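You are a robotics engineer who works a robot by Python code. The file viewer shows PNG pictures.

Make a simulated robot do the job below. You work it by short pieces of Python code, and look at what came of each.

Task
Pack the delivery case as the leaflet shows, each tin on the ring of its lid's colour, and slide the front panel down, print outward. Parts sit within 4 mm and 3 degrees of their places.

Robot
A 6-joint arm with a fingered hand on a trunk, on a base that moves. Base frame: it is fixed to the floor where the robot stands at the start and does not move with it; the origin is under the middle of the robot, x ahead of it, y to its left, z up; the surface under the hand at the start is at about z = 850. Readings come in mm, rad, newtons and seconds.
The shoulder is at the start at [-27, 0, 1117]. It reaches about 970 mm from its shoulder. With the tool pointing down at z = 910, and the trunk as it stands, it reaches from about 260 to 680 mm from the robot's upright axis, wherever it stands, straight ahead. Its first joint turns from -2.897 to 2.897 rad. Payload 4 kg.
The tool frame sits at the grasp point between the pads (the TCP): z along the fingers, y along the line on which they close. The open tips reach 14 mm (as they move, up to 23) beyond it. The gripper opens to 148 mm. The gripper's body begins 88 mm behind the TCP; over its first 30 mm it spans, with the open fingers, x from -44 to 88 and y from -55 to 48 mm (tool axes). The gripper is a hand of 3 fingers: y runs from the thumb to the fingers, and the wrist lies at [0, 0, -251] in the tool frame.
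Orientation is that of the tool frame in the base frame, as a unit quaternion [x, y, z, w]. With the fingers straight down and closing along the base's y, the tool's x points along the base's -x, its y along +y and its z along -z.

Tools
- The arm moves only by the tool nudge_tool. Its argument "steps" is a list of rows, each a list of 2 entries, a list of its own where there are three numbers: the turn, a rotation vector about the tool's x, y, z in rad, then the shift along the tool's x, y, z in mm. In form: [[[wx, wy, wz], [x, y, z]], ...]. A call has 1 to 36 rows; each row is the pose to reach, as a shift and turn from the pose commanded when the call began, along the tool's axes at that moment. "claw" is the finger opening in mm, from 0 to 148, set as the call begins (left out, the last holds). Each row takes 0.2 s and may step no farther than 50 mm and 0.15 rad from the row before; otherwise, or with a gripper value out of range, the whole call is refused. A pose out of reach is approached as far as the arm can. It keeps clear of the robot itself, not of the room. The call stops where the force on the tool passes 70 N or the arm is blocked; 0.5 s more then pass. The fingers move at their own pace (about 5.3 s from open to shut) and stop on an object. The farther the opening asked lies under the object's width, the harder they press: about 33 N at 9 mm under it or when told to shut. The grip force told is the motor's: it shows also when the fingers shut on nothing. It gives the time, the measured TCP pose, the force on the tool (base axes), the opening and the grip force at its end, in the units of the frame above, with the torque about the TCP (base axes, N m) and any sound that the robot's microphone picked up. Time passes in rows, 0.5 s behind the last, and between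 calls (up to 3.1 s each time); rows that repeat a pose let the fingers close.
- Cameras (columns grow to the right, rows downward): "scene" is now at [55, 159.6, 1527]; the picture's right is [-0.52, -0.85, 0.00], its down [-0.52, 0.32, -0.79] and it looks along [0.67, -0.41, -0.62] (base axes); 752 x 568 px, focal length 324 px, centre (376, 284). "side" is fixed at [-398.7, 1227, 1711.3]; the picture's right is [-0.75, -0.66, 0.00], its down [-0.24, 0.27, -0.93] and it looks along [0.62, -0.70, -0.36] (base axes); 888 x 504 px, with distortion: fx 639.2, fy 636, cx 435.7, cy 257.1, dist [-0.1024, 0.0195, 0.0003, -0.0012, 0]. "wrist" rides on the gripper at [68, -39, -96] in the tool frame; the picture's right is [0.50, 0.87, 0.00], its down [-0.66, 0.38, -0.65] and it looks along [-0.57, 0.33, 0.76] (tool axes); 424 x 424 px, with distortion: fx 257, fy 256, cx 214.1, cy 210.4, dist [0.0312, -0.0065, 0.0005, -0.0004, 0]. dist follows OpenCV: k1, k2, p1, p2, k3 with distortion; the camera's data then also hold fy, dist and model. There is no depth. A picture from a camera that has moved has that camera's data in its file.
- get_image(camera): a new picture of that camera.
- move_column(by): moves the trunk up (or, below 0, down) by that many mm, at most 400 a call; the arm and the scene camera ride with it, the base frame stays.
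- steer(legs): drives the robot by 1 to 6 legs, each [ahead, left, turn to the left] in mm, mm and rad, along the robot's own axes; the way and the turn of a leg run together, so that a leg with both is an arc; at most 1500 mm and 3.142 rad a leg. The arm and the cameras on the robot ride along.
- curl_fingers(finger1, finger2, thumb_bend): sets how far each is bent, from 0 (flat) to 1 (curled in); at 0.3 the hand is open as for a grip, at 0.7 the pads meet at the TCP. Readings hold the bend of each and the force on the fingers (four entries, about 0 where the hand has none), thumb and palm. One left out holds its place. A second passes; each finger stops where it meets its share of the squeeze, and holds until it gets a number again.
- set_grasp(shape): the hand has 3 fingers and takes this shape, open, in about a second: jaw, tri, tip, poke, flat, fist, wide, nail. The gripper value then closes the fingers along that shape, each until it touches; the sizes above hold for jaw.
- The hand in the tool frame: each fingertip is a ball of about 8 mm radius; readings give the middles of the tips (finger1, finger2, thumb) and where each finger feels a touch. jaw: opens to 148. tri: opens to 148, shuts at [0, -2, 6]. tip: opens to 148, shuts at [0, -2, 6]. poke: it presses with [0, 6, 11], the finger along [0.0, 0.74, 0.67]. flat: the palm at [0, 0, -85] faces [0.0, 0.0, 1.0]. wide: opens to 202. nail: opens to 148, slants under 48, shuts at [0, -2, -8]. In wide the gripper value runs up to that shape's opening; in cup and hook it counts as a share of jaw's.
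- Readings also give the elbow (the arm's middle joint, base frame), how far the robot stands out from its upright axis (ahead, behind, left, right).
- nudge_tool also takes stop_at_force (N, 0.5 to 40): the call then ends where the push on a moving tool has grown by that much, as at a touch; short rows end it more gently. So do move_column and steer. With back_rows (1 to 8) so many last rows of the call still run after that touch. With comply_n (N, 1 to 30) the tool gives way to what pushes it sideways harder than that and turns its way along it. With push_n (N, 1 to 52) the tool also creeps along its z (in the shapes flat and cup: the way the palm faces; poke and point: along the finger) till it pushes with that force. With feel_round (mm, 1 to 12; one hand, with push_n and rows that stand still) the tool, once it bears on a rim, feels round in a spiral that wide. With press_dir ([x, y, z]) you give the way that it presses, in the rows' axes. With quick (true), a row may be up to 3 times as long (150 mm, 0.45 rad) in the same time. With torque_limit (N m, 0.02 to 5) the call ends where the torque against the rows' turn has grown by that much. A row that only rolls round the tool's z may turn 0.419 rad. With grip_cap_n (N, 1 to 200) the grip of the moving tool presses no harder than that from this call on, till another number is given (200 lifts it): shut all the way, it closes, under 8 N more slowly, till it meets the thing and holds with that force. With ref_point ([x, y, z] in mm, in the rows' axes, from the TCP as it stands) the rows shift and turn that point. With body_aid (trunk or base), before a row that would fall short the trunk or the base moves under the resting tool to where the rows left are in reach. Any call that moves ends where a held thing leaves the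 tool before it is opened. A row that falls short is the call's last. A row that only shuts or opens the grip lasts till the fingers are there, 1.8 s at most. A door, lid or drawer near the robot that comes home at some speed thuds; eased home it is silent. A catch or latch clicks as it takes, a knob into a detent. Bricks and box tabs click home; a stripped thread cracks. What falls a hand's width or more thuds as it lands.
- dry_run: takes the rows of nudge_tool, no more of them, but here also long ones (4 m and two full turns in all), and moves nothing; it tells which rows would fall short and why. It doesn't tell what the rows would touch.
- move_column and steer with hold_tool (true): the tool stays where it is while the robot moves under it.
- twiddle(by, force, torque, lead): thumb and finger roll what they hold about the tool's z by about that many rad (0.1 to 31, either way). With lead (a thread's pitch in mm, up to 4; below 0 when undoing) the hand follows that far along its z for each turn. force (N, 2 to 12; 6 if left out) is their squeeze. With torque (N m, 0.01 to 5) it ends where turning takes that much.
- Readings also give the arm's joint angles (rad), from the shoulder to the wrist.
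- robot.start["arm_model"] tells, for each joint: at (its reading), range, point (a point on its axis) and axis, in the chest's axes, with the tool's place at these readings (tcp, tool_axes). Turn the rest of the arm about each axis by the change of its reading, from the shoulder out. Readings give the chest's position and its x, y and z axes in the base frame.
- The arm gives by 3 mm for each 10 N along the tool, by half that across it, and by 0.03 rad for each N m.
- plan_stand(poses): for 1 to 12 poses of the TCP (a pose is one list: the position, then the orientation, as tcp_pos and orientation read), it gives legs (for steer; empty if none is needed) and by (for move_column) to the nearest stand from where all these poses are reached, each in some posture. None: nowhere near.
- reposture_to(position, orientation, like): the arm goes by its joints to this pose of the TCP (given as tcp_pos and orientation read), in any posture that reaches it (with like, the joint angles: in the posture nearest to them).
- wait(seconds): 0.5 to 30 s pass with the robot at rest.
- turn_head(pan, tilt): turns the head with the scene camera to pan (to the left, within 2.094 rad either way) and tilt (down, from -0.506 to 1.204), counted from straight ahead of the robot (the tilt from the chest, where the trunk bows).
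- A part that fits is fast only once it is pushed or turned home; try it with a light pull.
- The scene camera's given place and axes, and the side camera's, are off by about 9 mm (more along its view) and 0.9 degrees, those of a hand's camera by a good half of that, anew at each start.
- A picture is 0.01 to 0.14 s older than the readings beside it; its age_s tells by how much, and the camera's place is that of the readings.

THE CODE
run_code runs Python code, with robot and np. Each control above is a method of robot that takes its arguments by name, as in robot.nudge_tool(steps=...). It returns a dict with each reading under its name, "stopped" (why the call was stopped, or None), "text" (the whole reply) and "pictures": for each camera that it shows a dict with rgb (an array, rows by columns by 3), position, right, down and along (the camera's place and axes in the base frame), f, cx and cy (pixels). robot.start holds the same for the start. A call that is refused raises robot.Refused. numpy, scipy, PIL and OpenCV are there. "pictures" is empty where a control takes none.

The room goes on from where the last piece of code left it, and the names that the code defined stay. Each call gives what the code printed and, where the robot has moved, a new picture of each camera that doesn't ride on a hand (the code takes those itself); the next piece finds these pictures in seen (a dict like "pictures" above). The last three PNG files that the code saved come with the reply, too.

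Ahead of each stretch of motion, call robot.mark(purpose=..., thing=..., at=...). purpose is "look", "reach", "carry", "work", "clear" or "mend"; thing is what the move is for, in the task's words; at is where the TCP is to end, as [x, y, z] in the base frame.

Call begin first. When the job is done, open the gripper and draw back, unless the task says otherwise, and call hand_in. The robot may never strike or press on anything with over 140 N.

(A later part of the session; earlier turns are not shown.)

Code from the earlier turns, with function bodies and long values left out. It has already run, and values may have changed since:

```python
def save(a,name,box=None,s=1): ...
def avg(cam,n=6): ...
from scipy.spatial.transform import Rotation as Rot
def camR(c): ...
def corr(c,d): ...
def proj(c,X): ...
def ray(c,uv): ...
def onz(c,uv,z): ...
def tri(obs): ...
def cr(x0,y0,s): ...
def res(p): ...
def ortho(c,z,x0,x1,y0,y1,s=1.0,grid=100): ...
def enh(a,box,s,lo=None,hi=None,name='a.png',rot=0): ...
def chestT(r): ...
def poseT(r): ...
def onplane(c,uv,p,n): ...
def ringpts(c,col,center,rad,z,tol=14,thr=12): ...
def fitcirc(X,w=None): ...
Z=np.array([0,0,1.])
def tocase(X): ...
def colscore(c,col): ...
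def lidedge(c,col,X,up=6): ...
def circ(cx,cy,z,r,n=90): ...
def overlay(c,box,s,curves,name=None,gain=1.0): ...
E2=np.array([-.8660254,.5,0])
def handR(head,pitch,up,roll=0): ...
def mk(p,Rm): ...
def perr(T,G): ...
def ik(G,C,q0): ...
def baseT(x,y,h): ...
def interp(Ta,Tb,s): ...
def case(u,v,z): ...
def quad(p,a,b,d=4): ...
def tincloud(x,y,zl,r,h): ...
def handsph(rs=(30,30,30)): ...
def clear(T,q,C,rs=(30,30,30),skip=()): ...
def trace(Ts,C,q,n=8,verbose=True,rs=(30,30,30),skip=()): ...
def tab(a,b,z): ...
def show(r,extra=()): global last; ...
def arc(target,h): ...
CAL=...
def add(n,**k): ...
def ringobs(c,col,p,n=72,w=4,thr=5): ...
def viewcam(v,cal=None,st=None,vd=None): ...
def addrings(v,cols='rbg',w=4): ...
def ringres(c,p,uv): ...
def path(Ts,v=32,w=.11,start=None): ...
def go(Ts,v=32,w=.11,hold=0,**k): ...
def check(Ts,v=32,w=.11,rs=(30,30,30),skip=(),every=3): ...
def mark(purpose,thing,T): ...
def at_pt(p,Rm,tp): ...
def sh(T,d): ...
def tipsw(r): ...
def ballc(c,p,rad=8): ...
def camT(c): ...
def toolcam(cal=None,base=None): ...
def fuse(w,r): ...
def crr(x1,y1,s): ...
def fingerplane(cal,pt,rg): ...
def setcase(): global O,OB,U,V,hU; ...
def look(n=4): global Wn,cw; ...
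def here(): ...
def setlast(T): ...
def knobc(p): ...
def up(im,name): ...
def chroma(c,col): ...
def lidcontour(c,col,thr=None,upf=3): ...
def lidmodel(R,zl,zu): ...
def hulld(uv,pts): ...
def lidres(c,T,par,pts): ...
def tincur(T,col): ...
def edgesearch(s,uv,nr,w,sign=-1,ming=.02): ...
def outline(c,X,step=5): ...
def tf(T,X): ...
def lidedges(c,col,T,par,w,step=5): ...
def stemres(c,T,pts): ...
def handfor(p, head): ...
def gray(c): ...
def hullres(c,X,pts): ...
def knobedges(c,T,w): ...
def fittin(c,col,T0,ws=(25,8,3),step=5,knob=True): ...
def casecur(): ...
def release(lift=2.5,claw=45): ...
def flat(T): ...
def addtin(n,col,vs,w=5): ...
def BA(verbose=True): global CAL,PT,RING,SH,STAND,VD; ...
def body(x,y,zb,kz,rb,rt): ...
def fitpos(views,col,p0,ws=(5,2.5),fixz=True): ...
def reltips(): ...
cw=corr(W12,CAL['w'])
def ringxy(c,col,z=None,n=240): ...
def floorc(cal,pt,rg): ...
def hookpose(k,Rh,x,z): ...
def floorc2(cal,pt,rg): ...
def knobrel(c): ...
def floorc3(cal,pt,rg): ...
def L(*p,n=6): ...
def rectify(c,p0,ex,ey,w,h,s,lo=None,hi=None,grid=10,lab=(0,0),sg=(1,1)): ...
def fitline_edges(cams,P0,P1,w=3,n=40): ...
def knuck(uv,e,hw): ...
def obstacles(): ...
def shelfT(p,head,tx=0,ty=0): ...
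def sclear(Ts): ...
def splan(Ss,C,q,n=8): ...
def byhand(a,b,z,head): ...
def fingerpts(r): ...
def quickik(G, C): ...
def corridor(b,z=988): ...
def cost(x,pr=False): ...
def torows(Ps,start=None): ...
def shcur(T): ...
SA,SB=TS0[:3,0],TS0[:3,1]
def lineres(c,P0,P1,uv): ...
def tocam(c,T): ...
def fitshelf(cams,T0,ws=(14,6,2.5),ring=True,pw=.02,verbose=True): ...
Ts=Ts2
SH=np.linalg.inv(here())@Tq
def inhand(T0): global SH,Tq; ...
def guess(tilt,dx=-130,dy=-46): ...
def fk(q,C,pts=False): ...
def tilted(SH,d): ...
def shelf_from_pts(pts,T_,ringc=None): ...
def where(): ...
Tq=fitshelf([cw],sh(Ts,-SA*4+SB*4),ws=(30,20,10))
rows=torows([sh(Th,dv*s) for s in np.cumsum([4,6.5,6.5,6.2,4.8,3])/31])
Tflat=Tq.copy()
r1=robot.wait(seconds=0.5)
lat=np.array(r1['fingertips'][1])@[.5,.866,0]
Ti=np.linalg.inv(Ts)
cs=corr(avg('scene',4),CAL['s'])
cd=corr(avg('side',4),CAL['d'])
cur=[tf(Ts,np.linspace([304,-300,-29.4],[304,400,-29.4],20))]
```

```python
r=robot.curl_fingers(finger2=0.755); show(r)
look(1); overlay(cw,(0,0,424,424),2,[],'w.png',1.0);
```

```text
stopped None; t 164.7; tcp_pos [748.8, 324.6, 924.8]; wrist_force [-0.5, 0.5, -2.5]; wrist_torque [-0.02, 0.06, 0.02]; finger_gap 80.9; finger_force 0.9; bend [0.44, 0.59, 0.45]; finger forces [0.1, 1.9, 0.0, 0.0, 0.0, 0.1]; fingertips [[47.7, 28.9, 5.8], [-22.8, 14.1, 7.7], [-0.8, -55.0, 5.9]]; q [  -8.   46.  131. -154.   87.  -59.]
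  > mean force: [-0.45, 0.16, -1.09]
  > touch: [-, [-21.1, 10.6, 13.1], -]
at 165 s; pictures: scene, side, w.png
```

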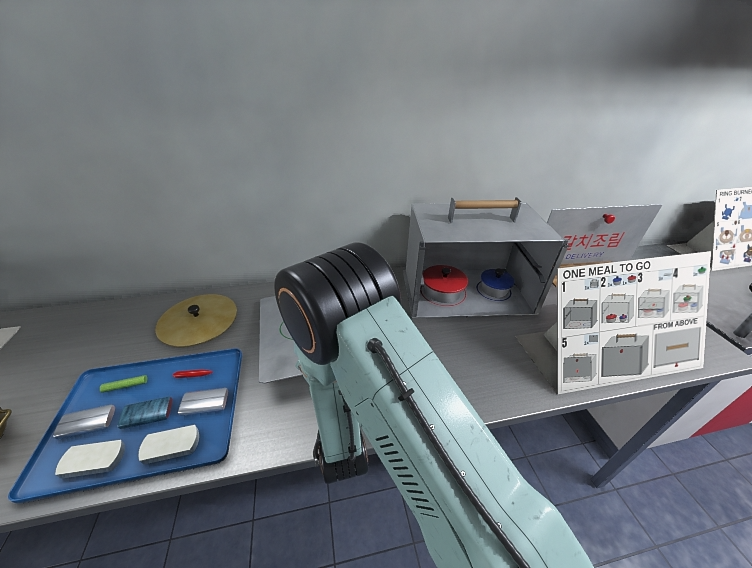

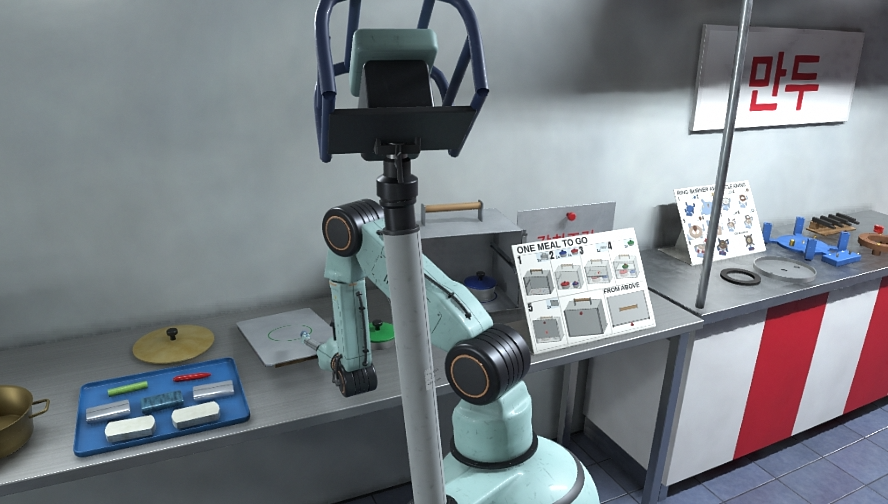

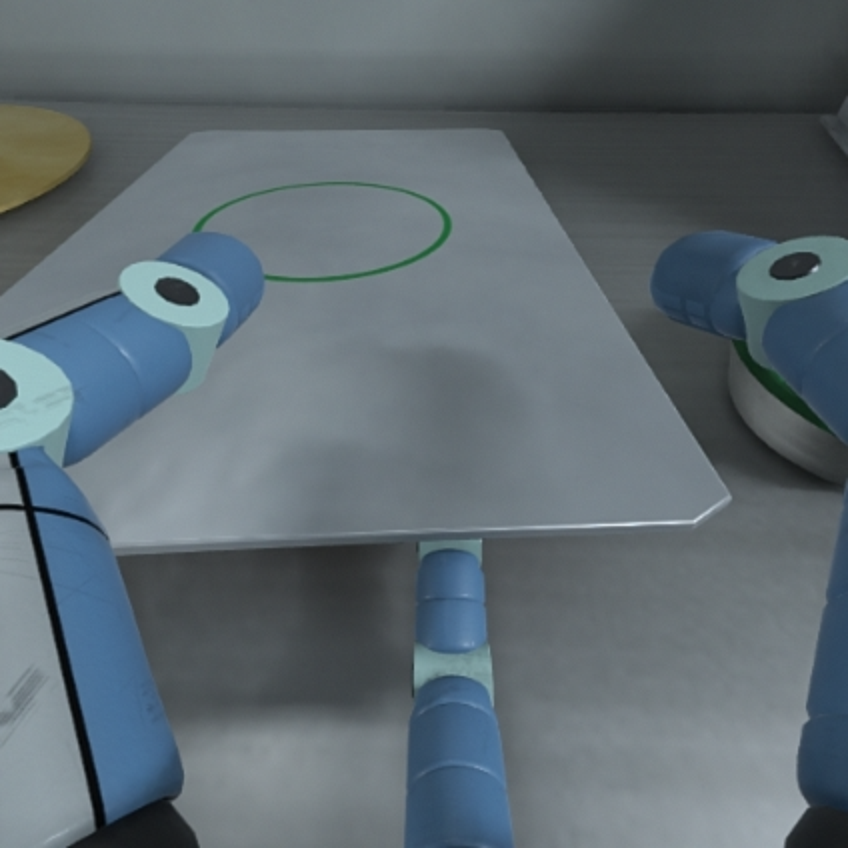

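```python
mark('mend','shelf',here())
r=robot.curl_fingers(finger2=0.52); show(r)
look(2); overlay(cw,(0,0,424,424),2,[],'w.png',1.6);
cd=corr(avg('side',4),CAL['d']);overlay(cd,(200,280,400,400),6,[],'d.png',1.5);
```

```text
stopped None; t 165.9; tcp_pos [748.9, 324.6, 924.8]; wrist_force [-0.6, 0.2, -1.5]; wrist_torque [0.0, -0.01, -0.01]; finger_gap 80.6; finger_force 0.9; bend [0.44, 0.53, 0.45]; finger forces [0.0, 1.0, 0.0, 0.0, 0.1, 0.0]; fingertips [[47.7, 28.9, 5.8], [-33.3, 19.0, 9.3], [-0.8, -55.0, 5.9]]; q [  -8.   46.  131. -154.   87.  -59.]
  > mean force: [-0.2, -0.02, -1.0]
  > touch: [-, [-26.5, 16.3, 8.2], -]
at 166 s; pictures: scene, side, w.png, d.png
```

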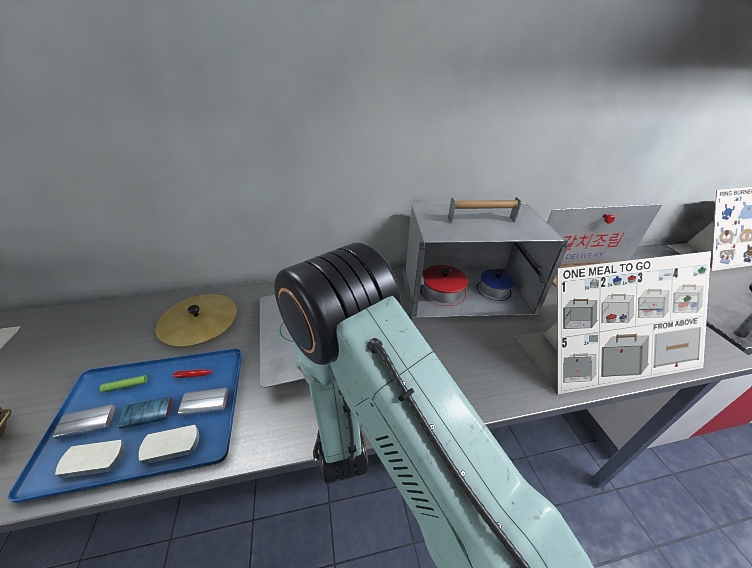

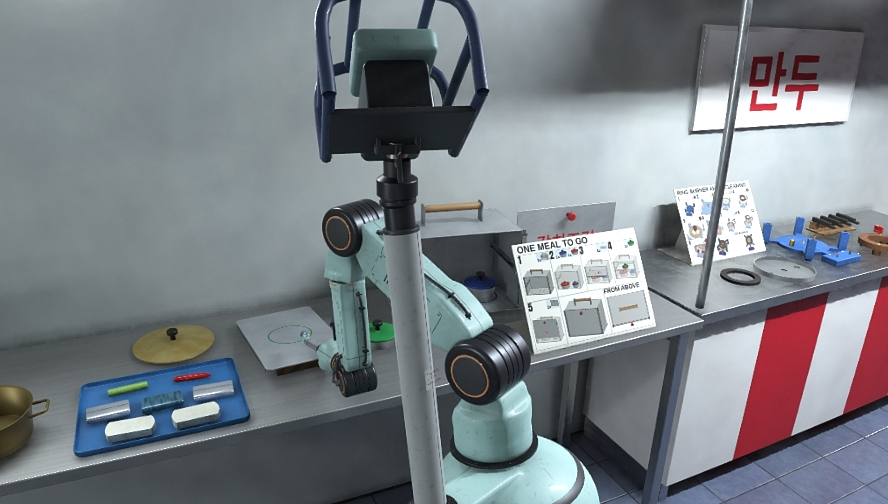

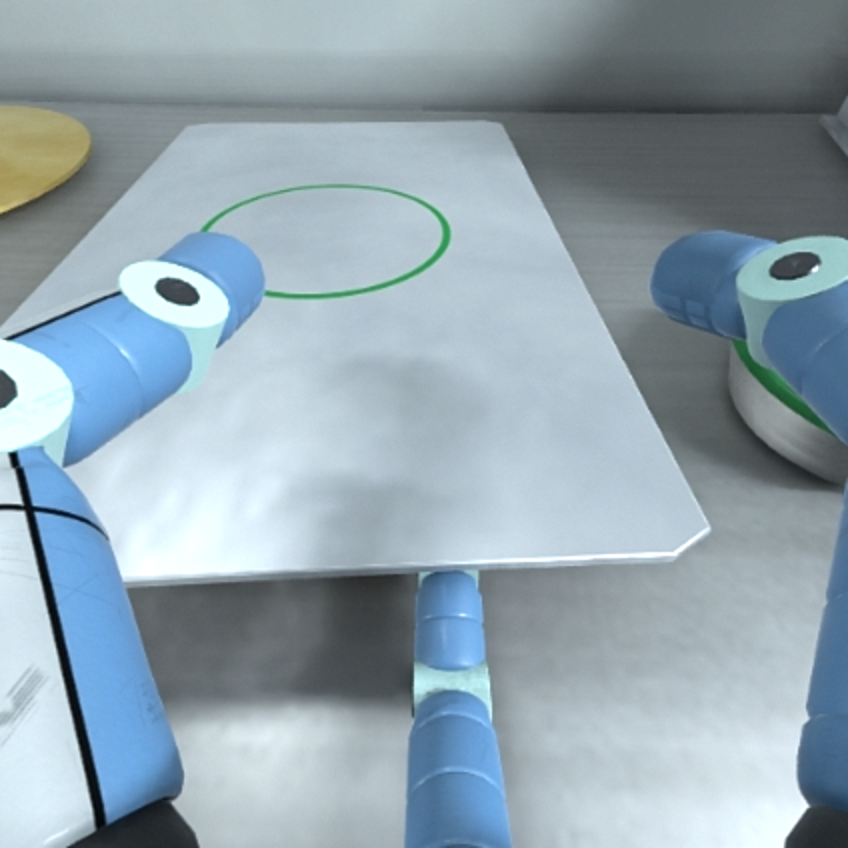

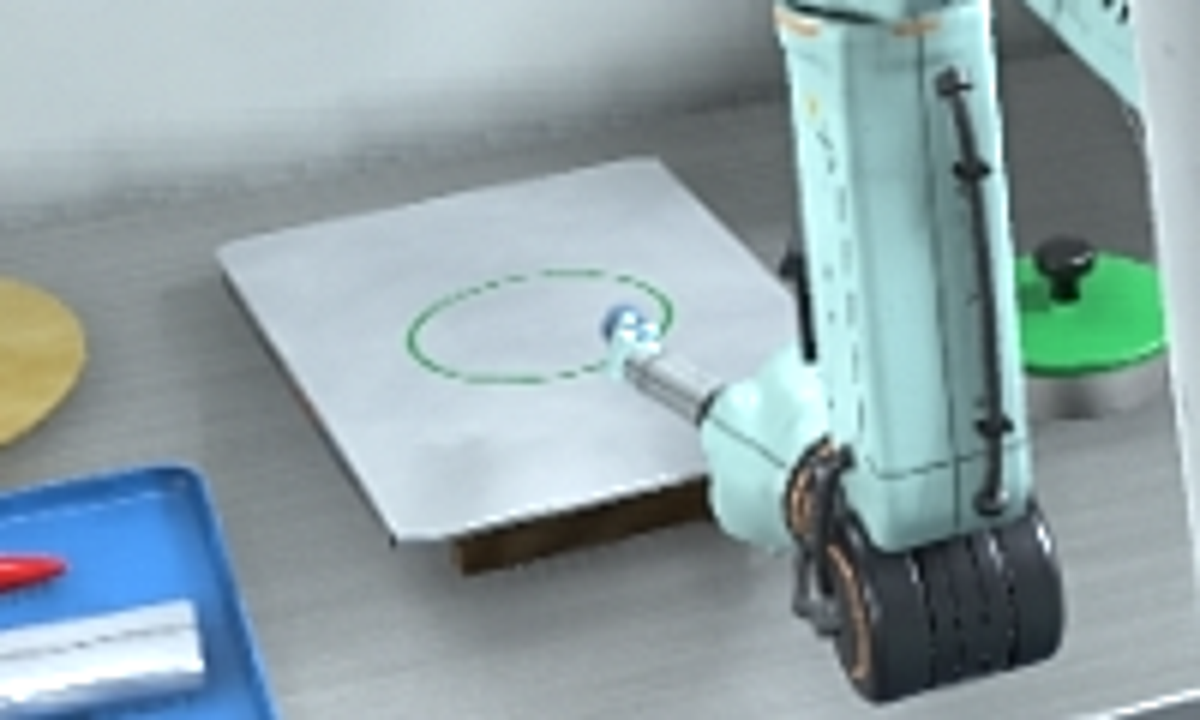

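```python
mark('reach','shelf',here())
r=robot.curl_fingers(finger2=0.765); show(r)
```

```text
stopped None; t 166.7; tcp_pos [749.2, 324.5, 924.8]; wrist_force [0.4, 0.4, -1.9]; wrist_torque [0.0, -0.04, 0.01]; finger_gap 80.5; finger_force 0.1; bend [0.44, 0.62, 0.45]; finger forces [0.0, 1.1, 0.0, 0.0, 0.0, 0.1]; fingertips [[47.7, 28.9, 5.8], [-20.7, 11.3, 6.6], [-0.8, -55.0, 5.9]]; q [  -8.   46.  131. -154.   87.  -59.]
  > mean force: [0.06, -0.32, -0.55]
  > touch: [-, [-14.3, 8.5, 7.2], -]
at 167 s; pictures: scene, side
```

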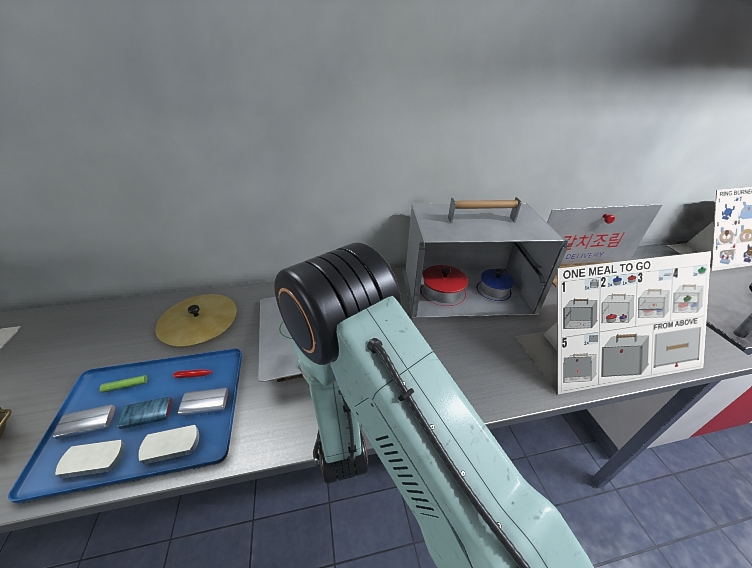

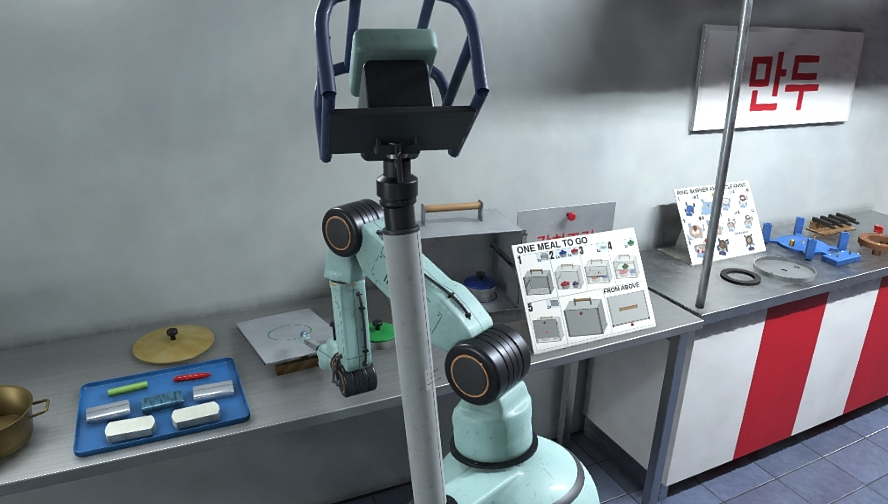

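```python
look(); overlay(cw,(0,0,424,424),2,[],'w.png',1.0);
```

```text
at 167 s; pictures: w.png
```

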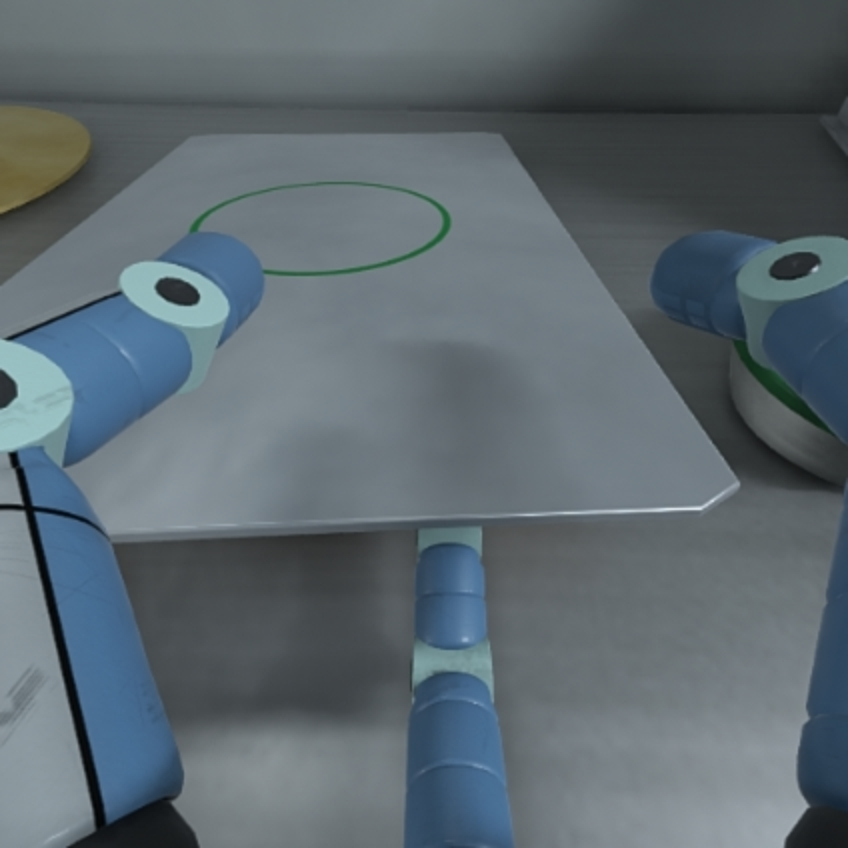

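```python
r=robot.curl_fingers(finger2=0.735); show(r)
look(2); Tg=Tq@mk([80,0,-3],Rot.from_euler('Y',8,degrees=True).as_matrix())@mk([-78,0,3],np.eye(3));Tq=fitshelf([cw],Tg,ws=(30,20,10)); inhand(Tq); where()
```

```text
stopped None; t 167.6; tcp_pos [749.2, 324.5, 924.8]; wrist_force [0.2, 0.1, -1.4]; wrist_torque [-0.03, 0.0, 0.02]; finger_gap 80.5; finger_force 0.7; bend [0.44, 0.7, 0.45]; finger forces [0.1, 1.0, 0.0, 0.1, 0.1, 0.0]; fingertips [[47.7, 28.9, 5.8], [-8.1, 4.5, 3.7], [-0.8, -55.0, 5.9]]; q [  -8.   46.  131. -154.   87.  -59.]
  > mean force: [-0.01, -0.02, -1.44]
  > touch: [-, [-1.7, 1.5, 5.4], -]
shelf fit [ 1.07  0.84 -0.81 -0.12 -0.64  0.37] [66, 38, 40, 26, 14] 0.11 pos [909.77 314.99 895.09] ypr [-19.91  11.72   0.23]
shelf fit [ 0.31 -0.27  0.01  0.09  0.03 -0.11] [65, 38, 40, 26, 25] 0.11 pos [909.97 314.64 895.03] ypr [-20.02  11.74   0.29]
touch in shelf [[-151.4, -46.8, -3.9]]
edge in tool: up [ 3.55  3.49 -9.03] z [-17.45 -22.78 156.85] tcp in shelf [-156.95  -46.06   -2.07]
shelf centre in original frame [[32.62 10.34 14.57]] tip2 in shelf [-152.93  -45.8   -11.04] in rack [-115.19  -47.55   34.84]
at 168 s; pictures: scene, side, w.png
```

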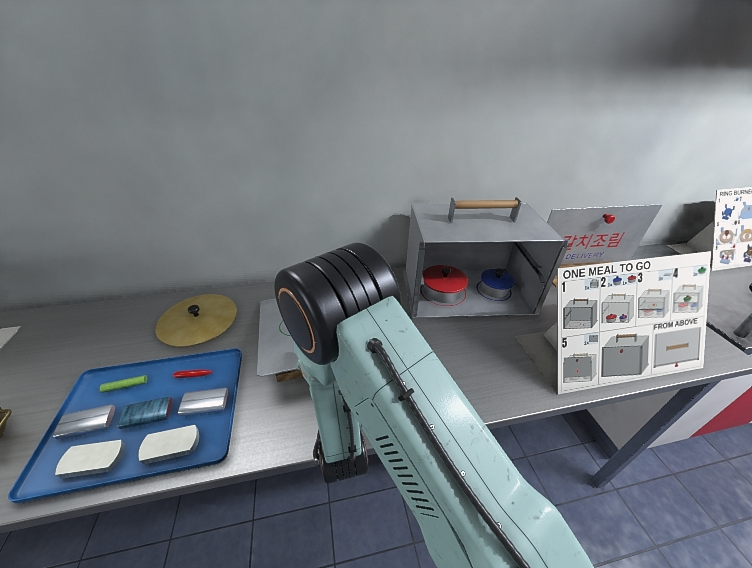

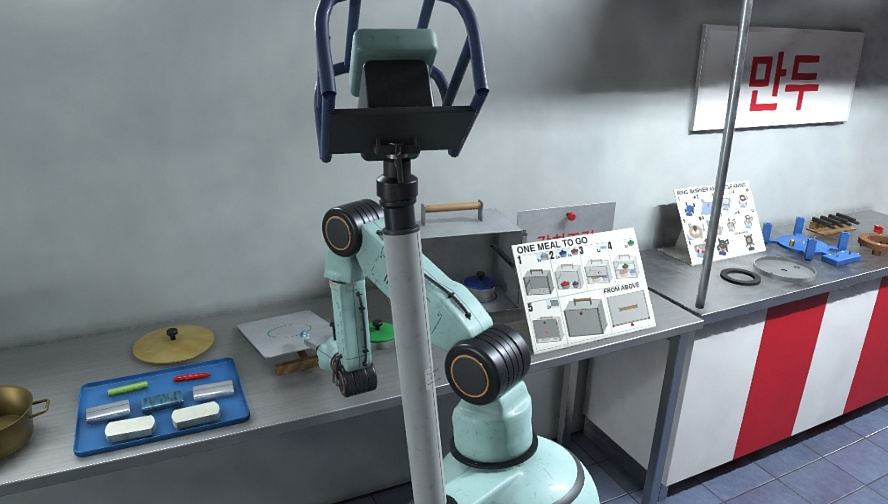

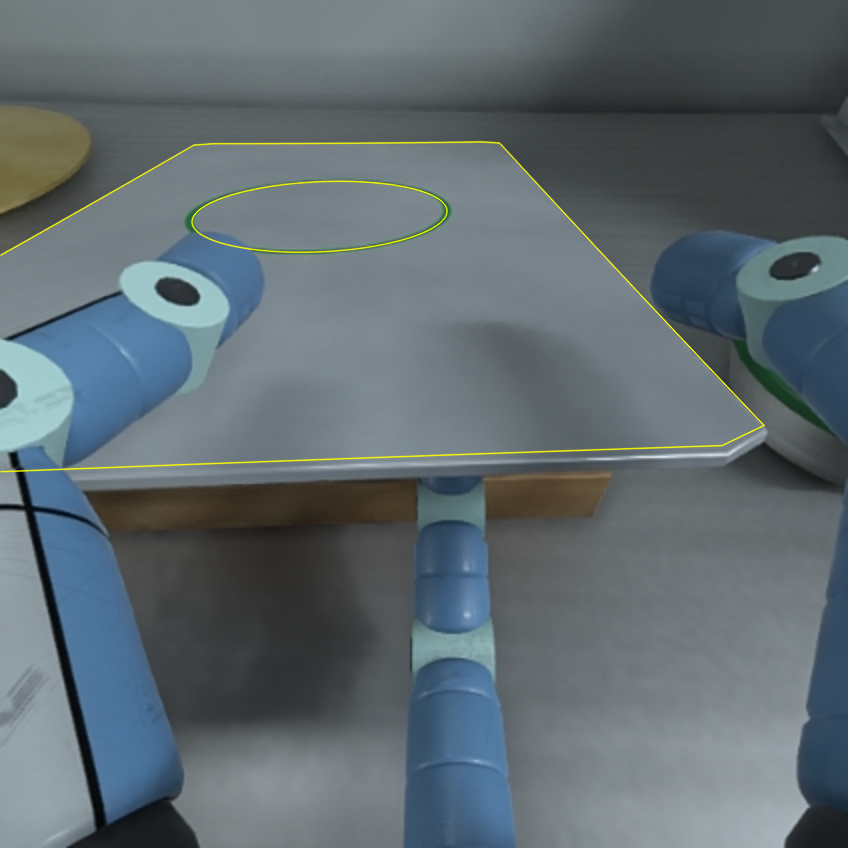

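```python
Ti=np.linalg.inv(Ts)
for nm,p,z in (('slat near bottom R',(593,516),851),('near bottom L',(110,532),851)): print(nm,tf(Ti,np.atleast_2d(onz(cw,np.array(p)/2,z))))
look(2); setlast(here()); Th=here()
R17=handR(-22,17,-E2)
p=Th[:3,3].copy()
T1=mk(p+SA*32+SB*5+Z*8.5,handR(-22.5,15,-E2));T2=mk(p+SA*99+SB*14+Z*9,R17)
check([T1,T2],v=11,w=.045,rs=(55,8,55),skip=('slat',))
mark('reach','shelf',T2)
r=go([T1,T2],v=11,w=.045)
look(); 
Tg=guess(-2,-145,-46)@mk([-145,-46,0],Rot.from_euler('Z',3,degrees=True).as_matrix())@mk([145,46,0],np.eye(3))
Tq=fitshelf([cw],Tg,ws=(30,20,10)); inhand(Tq); where()
```

```text
slat near bottom R [[-101.87 -101.31  -29.23]]
near bottom L [[-113.07   67.12  -29.4 ]]
1 [  -7.   42.  129. -155.   77.  -61.] err 0.0 min5 77 step 4  {'tab': 22}
2 [  -5.   39.  125. -156.   66.  -64.] err 0.0 min5 66 step 4  {'tab': 31}
3 [  -4.   40.  120. -157.   62.  -65.] err 0.0 min5 62 step 2  {'tab': 35}
4 [  -3.   41.  116. -158.   59.  -66.] err 0.0 min5 59 step 1  {'tab': 36}
12 every row is in reach
fingertips at the last pose, as now bent (base frame): [[841.0, 247.0, 958.0], [847.0, 297.0, 924.0], [876.0, 336.0, 958.0]]
stopped None; t 170.4; tcp_pos [847.9, 297.8, 934.1]; wrist_force [0.1, 0.9, -1.4]; wrist_torque [-0.02, -0.01, 0.05]; finger_gap 80.5; finger_force 0.5; bend [0.44, 0.7, 0.45]; finger forces [0.0, 1.5, 0.1, 0.0, 0.0, 0.1]; fingertips [[47.7, 28.9, 5.8], [-6.6, 3.8, 4.0], [-0.8, -55.0, 5.9]]; q [  -3.   41.  115. -158.   59.  -66.]
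  > touch: [-, [-1.7, 1.0, 3.6], -]
  > joints allow a turn about the tool's z of: [4.014, -1.745]
rows 12 err mm [2.71 2.29 0.38] deg [ 0.14 -0.02  0.5 ]
shelf fit [ 3.85  4.33  1.63 -1.42 -1.61  1.66] [72, 36, 40, 21, 25] 0.18 pos [1005.1   298.    900.14] ypr [-16.67  13.33  -0.03]
shelf fit [ 0.53 -0.25 -0.1   0.11  0.05 -0.18] [72, 37, 40, 21, 17] 0.11 pos [1005.51  297.62  899.92] ypr [-16.86  13.38   0.04]
touch in shelf [[-151.3, -46.1, -3.4]]
edge in tool: up [ 1.2  -1.4  10.92] z [-18.5  -26.19 154.5 ] tcp in shelf [-154.8   -45.84   -1.19]
shelf centre in original frame [[126.54  34.74  19.37]] tip2 in shelf [-151.19  -45.63   -9.51] in rack [-15.15 -30.71  45.27]
at 170 s; pictures: scene, side, w.png
```

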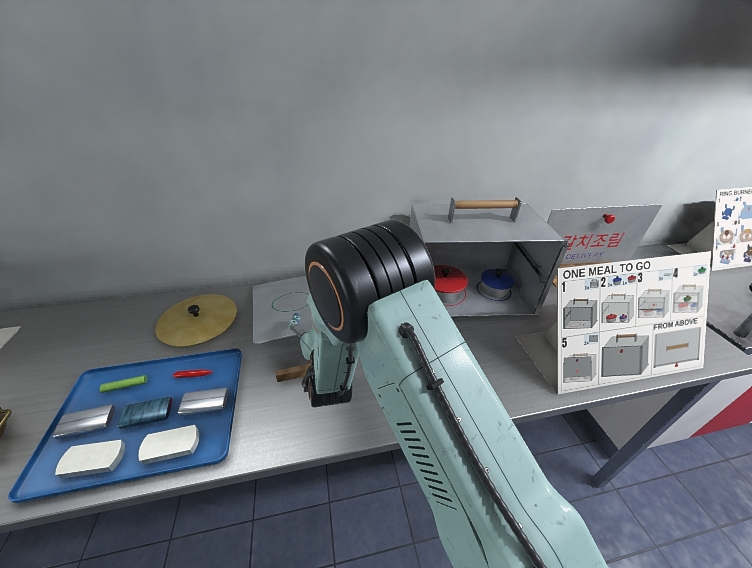

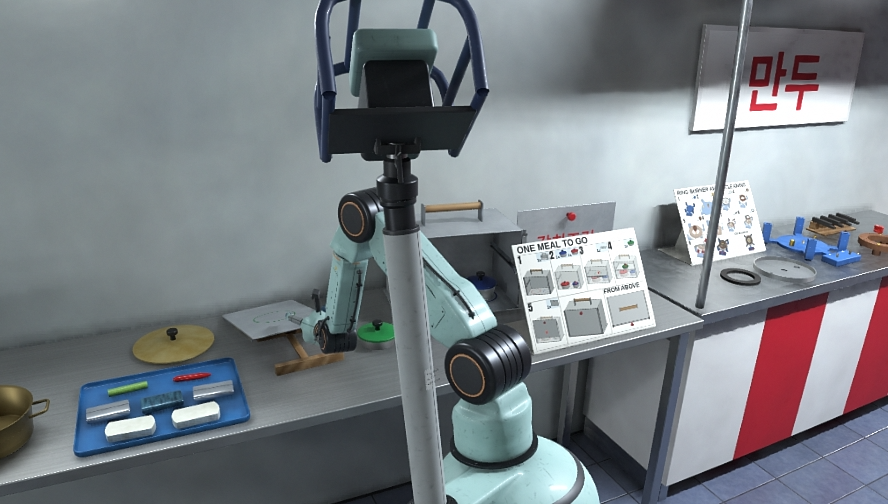

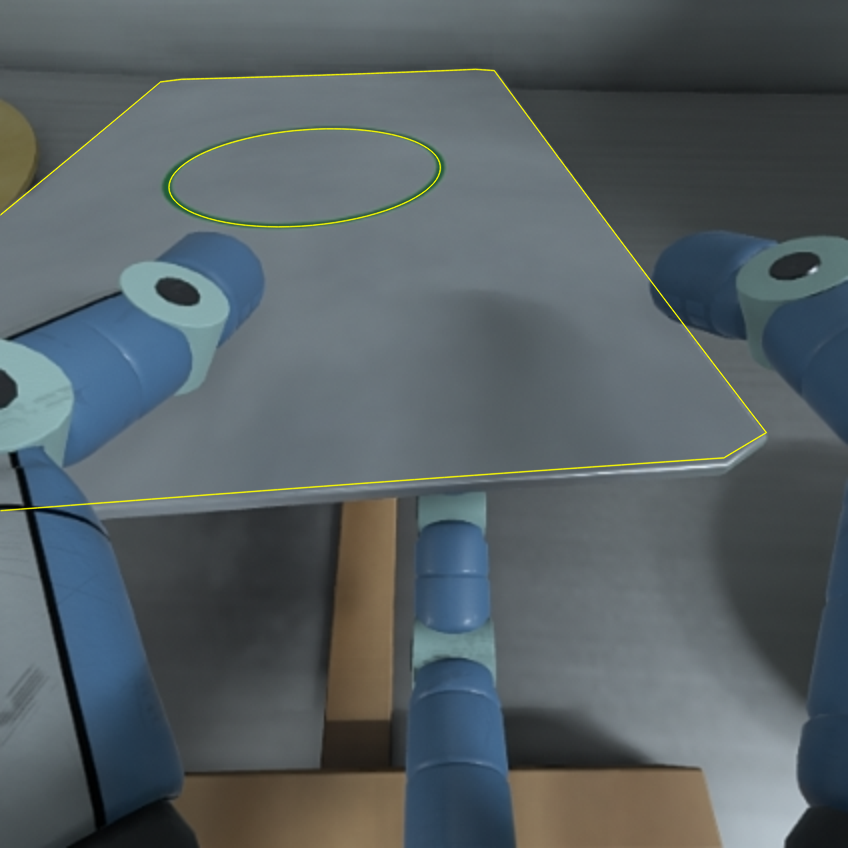

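```python
setlast(here()); Th=here()
T2=mk(Th[:3,3]+SA*30+SB*4,handR(-21.5,17,-E2))
mark('reach','shelf',T2)
r=go([T2],v=6,stop_at_force=7)
look(); 
for dx in (0,15,30):
    print(dx,end=' ');Tq_=fitshelf([cw],sh(Tq,SA*dx+SB*dx*.15),ws=(20,10,5,2.5))
overlay(cw,(0,0,424,424),2,shcur(Tq),'w.png',1.0);
```

```text
stopped None; t 172.2; tcp_pos [875.0, 288.6, 933.0]; wrist_force [-1.7, 0.7, -1.7]; wrist_torque [0.03, -0.02, -0.02]; finger_gap 80.5; finger_force 1.5; bend [0.44, 0.7, 0.45]; finger forces [0.0, 1.5, 0.0, 0.1, 0.0, 0.0]; fingertips [[47.7, 28.9, 5.8], [-7.2, 4.8, 3.6], [-0.8, -55.0, 5.9]]; q [  -2.   43.  110. -158.   55.  -67.]
  > touch: [-, [-2.0, 1.5, 4.2], -]
  > joints allow a turn about the tool's z of: [4.189, -1.745]
rows 8 err mm [-1.75 -0.01 -1.57] deg [ 0.12  0.03 -0.15]
0 shelf fit [-0.74 -0.84  2.03  0.13  1.38 -0.24] [65, 36, 40, 19, 16] 0.08 pos [1005.03  296.88  902.07] ypr [-17.1   14.77   0.1 ]
15 shelf fit [-15.48  -1.03  -1.49   0.12   1.38  -0.23] [65, 36, 40, 19, 16] 0.09 pos [1005.03  296.88  902.06] ypr [-17.09  14.76   0.1 ]
30 shelf fit [-30.23  -1.22  -5.     0.12   1.38  -0.23] [65, 36, 40, 19, 16] 0.1 pos [1005.03  296.88  902.06] ypr [-17.09  14.76   0.1 ]
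at 172 s; pictures: scene, side, w.png
```

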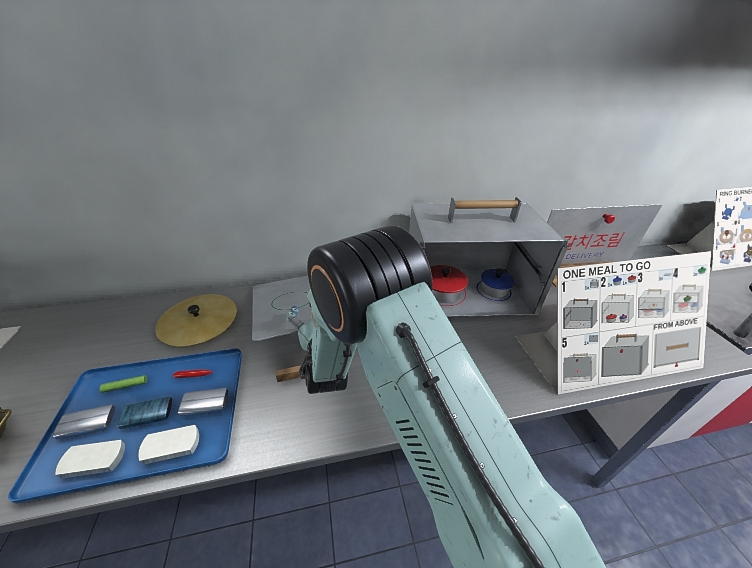

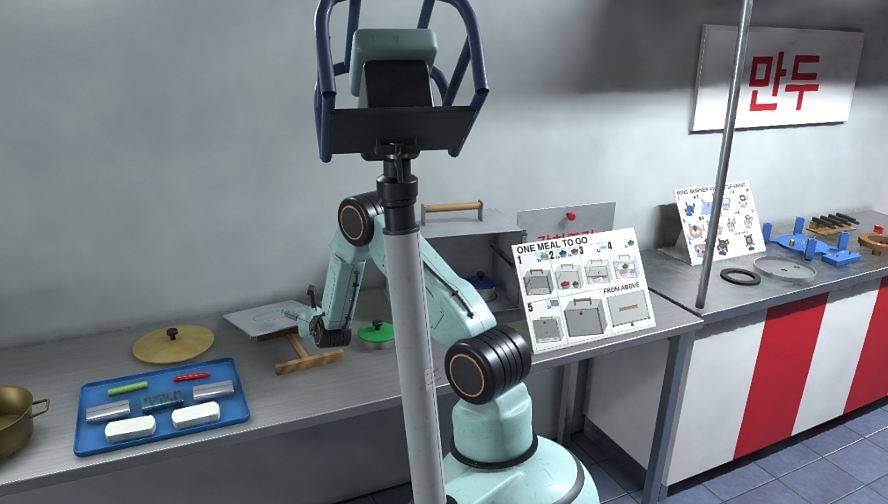

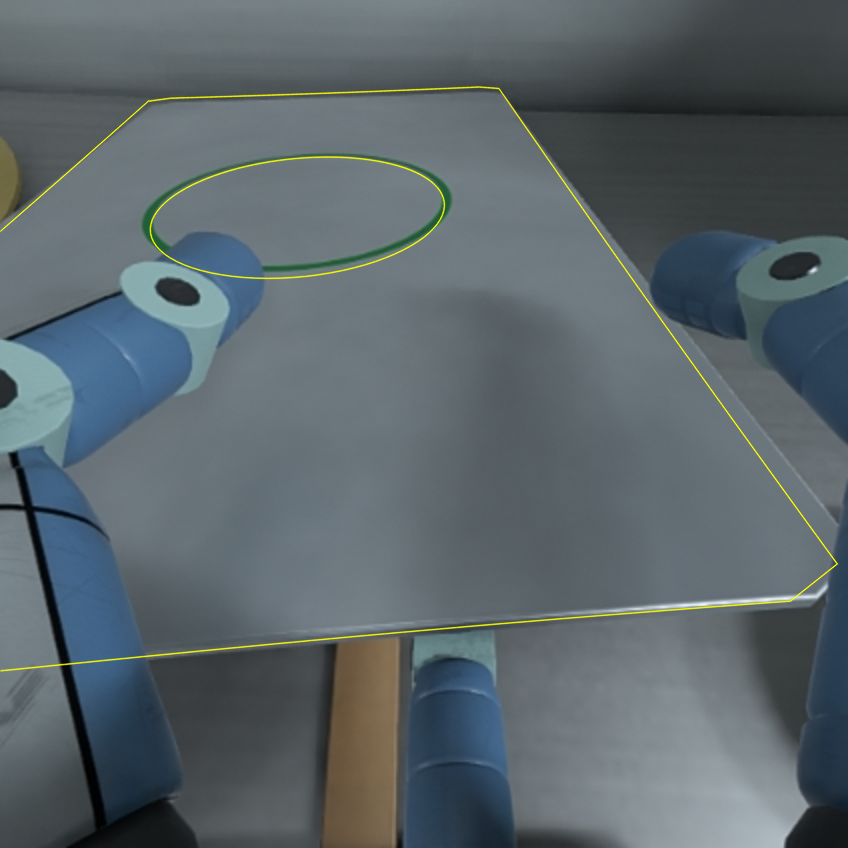

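```python
inhand(Tq_); where()
setlast(here()); Th=here()
tcp_s=np.linalg.inv(SH)[:3,3]
fw=Tq[:3,0]*[1,1,0];fw/=np.linalg.norm(fw)
d=(-105.5-tcp_s[0])*0.96
T2=mk(Th[:3,3]+fw*(d-1)+Tq[:3,1]*(-44-tcp_s[1])-Z*10,handR(-17.3,16.5,-E2));print(d)
mark('reach','shelf',T2)
r=go([T2],v=6,w=.03,stop_at_force=7)
look(); inhand(Tq); where()
```

```text
shelf fit [-0.01 -0.    0.01  0.    0.   -0.01] [65, 36, 40, 19, 16] 0.08 pos [1005.03  296.88  902.07] ypr [-17.1   14.77   0.1 ]
touch in shelf [[-121.7, -46.9, -4.1]]
edge in tool: up [ 0.73 -1.68  6.51] z [-47.57 -55.04 125.78] tcp in shelf [-125.79  -46.33   -1.45]
shelf centre in original frame [[126.41  33.88  21.51]] tip2 in shelf [-122.5   -46.77   -9.85] in rack [ 12.66 -28.38  43.29]
19.482769151202177
stopped None; t 173.9; tcp_pos [893.6, 287.1, 924.5]; wrist_force [-0.8, 0.7, -1.6]; wrist_torque [0.0, -0.02, 0.03]; finger_gap 80.5; finger_force 0.7; bend [0.44, 0.7, 0.45]; finger forces [0.1, 1.7, 0.0, 0.0, 0.1, 0.1]; fingertips [[47.7, 28.9, 5.8], [-7.2, 4.8, 3.6], [-0.8, -55.0, 5.9]]; q [  -0.   46.  106. -164.   54.  -66.]
  > touch: [-, [-2.0, 1.8, 3.0], -]
  > joints allow a turn about the tool's z of: [0.0, 0.0]
rows 6 err mm [0.48 1.83 1.85] deg [-0.24  0.42 -1.05]
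shelf fit [-0.83  2.12 -1.28  0.12 -1.12 -0.43] [63, 32, 40, 19, 9] 0.09 pos [1004.57  299.24  901.05] ypr [-17.54  13.65   0.11]
touch in shelf [[-102.4, -46.4, -4.3]]
edge in tool: up [-2.64 -2.2   7.25] z [-71.44 -72.89 105.09] tcp in shelf [-105.24  -45.75   -1.54]
shelf centre in original frame [[125.01  35.83  20.49]] tip2 in shelf [-101.69  -45.67  -10.05] in rack [ 30.25 -22.    34.78]
at 174 s; pictures: scene, side, w.png
```

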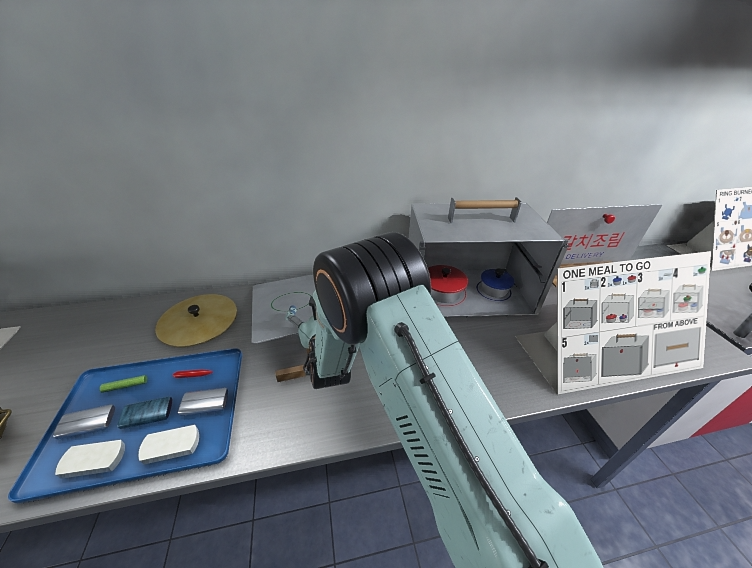

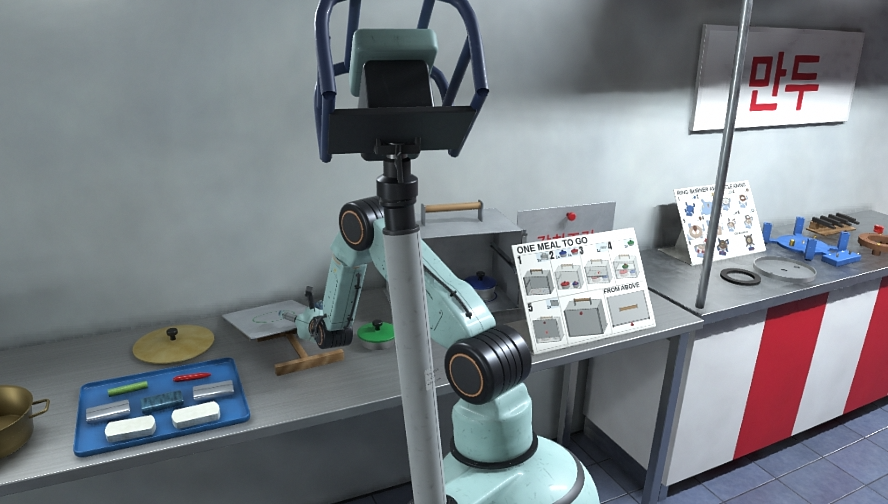

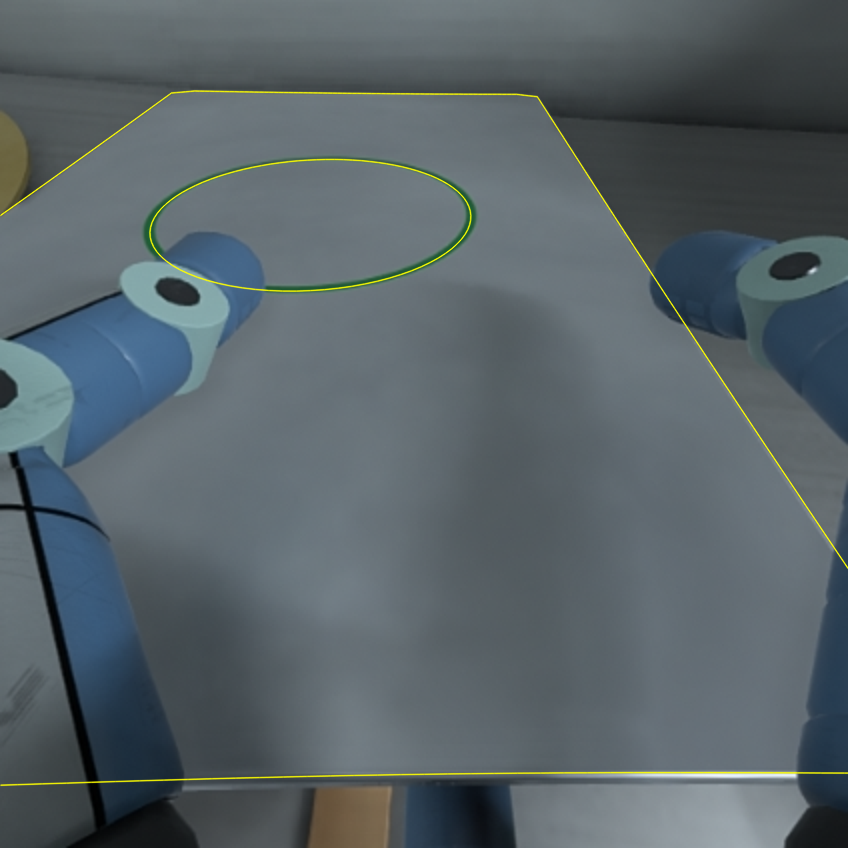

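```python
r=robot.curl_fingers(finger1=0.535,thumb_bend=0.535); show(r)
r=robot.curl_fingers(finger2=0.83); show(r)
look(); Tq=fitshelf([cw],guess(0,-107,-45.7),ws=(30,20,10)); inhand(Tq); where()
```

```text
stopped None; t 174.8; tcp_pos [893.6, 287.1, 924.5]; wrist_force [-0.9, 1.2, -1.8]; wrist_torque [0.0, 0.02, 0.04]; finger_gap 53.8; finger_force 1.1; bend [0.53, 0.7, 0.53]; finger forces [0.1, 1.7, 0.0, 0.0, 0.1, 0.0]; fingertips [[34.3, 20.4, 5.5], [-7.2, 4.8, 3.6], [0.1, -39.9, 6.1]]; q [  -0.   46.  106. -164.   54.  -66.]
  > mean force: [-0.62, 0.2, -1.79]
  > touch: [-, [-2.4, 1.0, 4.3], -]
stopped None; t 176.1; tcp_pos [893.6, 286.8, 923.4]; wrist_force [0.4, 0.1, -0.2]; wrist_torque [0.02, -0.06, -0.03]; finger_gap 53.1; finger_force 3.9; bend [0.53, 0.76, 0.52]; finger forces [1.3, 4.5, 0.1, 0.1, 1.8, 0.0]; fingertips [[34.6, 18.6, 6.0], [3.2, -2.1, -3.1], [0.1, -39.9, 6.1]]; q [  -0.   46.  106. -164.   54.  -66.]
  > mean force: [-0.09, 0.12, -0.5]
  > touch: [[28.2, 22.7, 6.3], [7.5, -4.3, -2.9], [-5.8, -35.9, 5.7]]
shelf fit [-0.24  1.78 -0.13  0.3  -0.61  0.27] [72, 29, 40, 18, 12] 0.09 pos [1006.29  299.04  907.03] ypr [-18.13  16.1    0.  ]
shelf fit [-0.54 -0.1   0.16 -0.01  0.04  0.19] [72, 28, 40, 18, 7] 0.05 pos [1005.81  299.09  907.33] ypr [-17.94  16.13   0.04]
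touch in shelf [[-97.5, -80.6, 0.1], [-106.4, -46.8, -4.4], [-97.5, -12.8, -0.4]]
edge in tool: up [12.07 12.57 14.08] z [-73.57 -74.36 103.54] tcp in shelf [-103.63  -46.85  -13.07]
shelf centre in original frame [[126.2   36.21  26.78]] tip2 in shelf [-106.43  -46.     -9.28] in rack [ 27.49 -21.71  47.53]
at 176 s; pictures: scene, side, w.png
```

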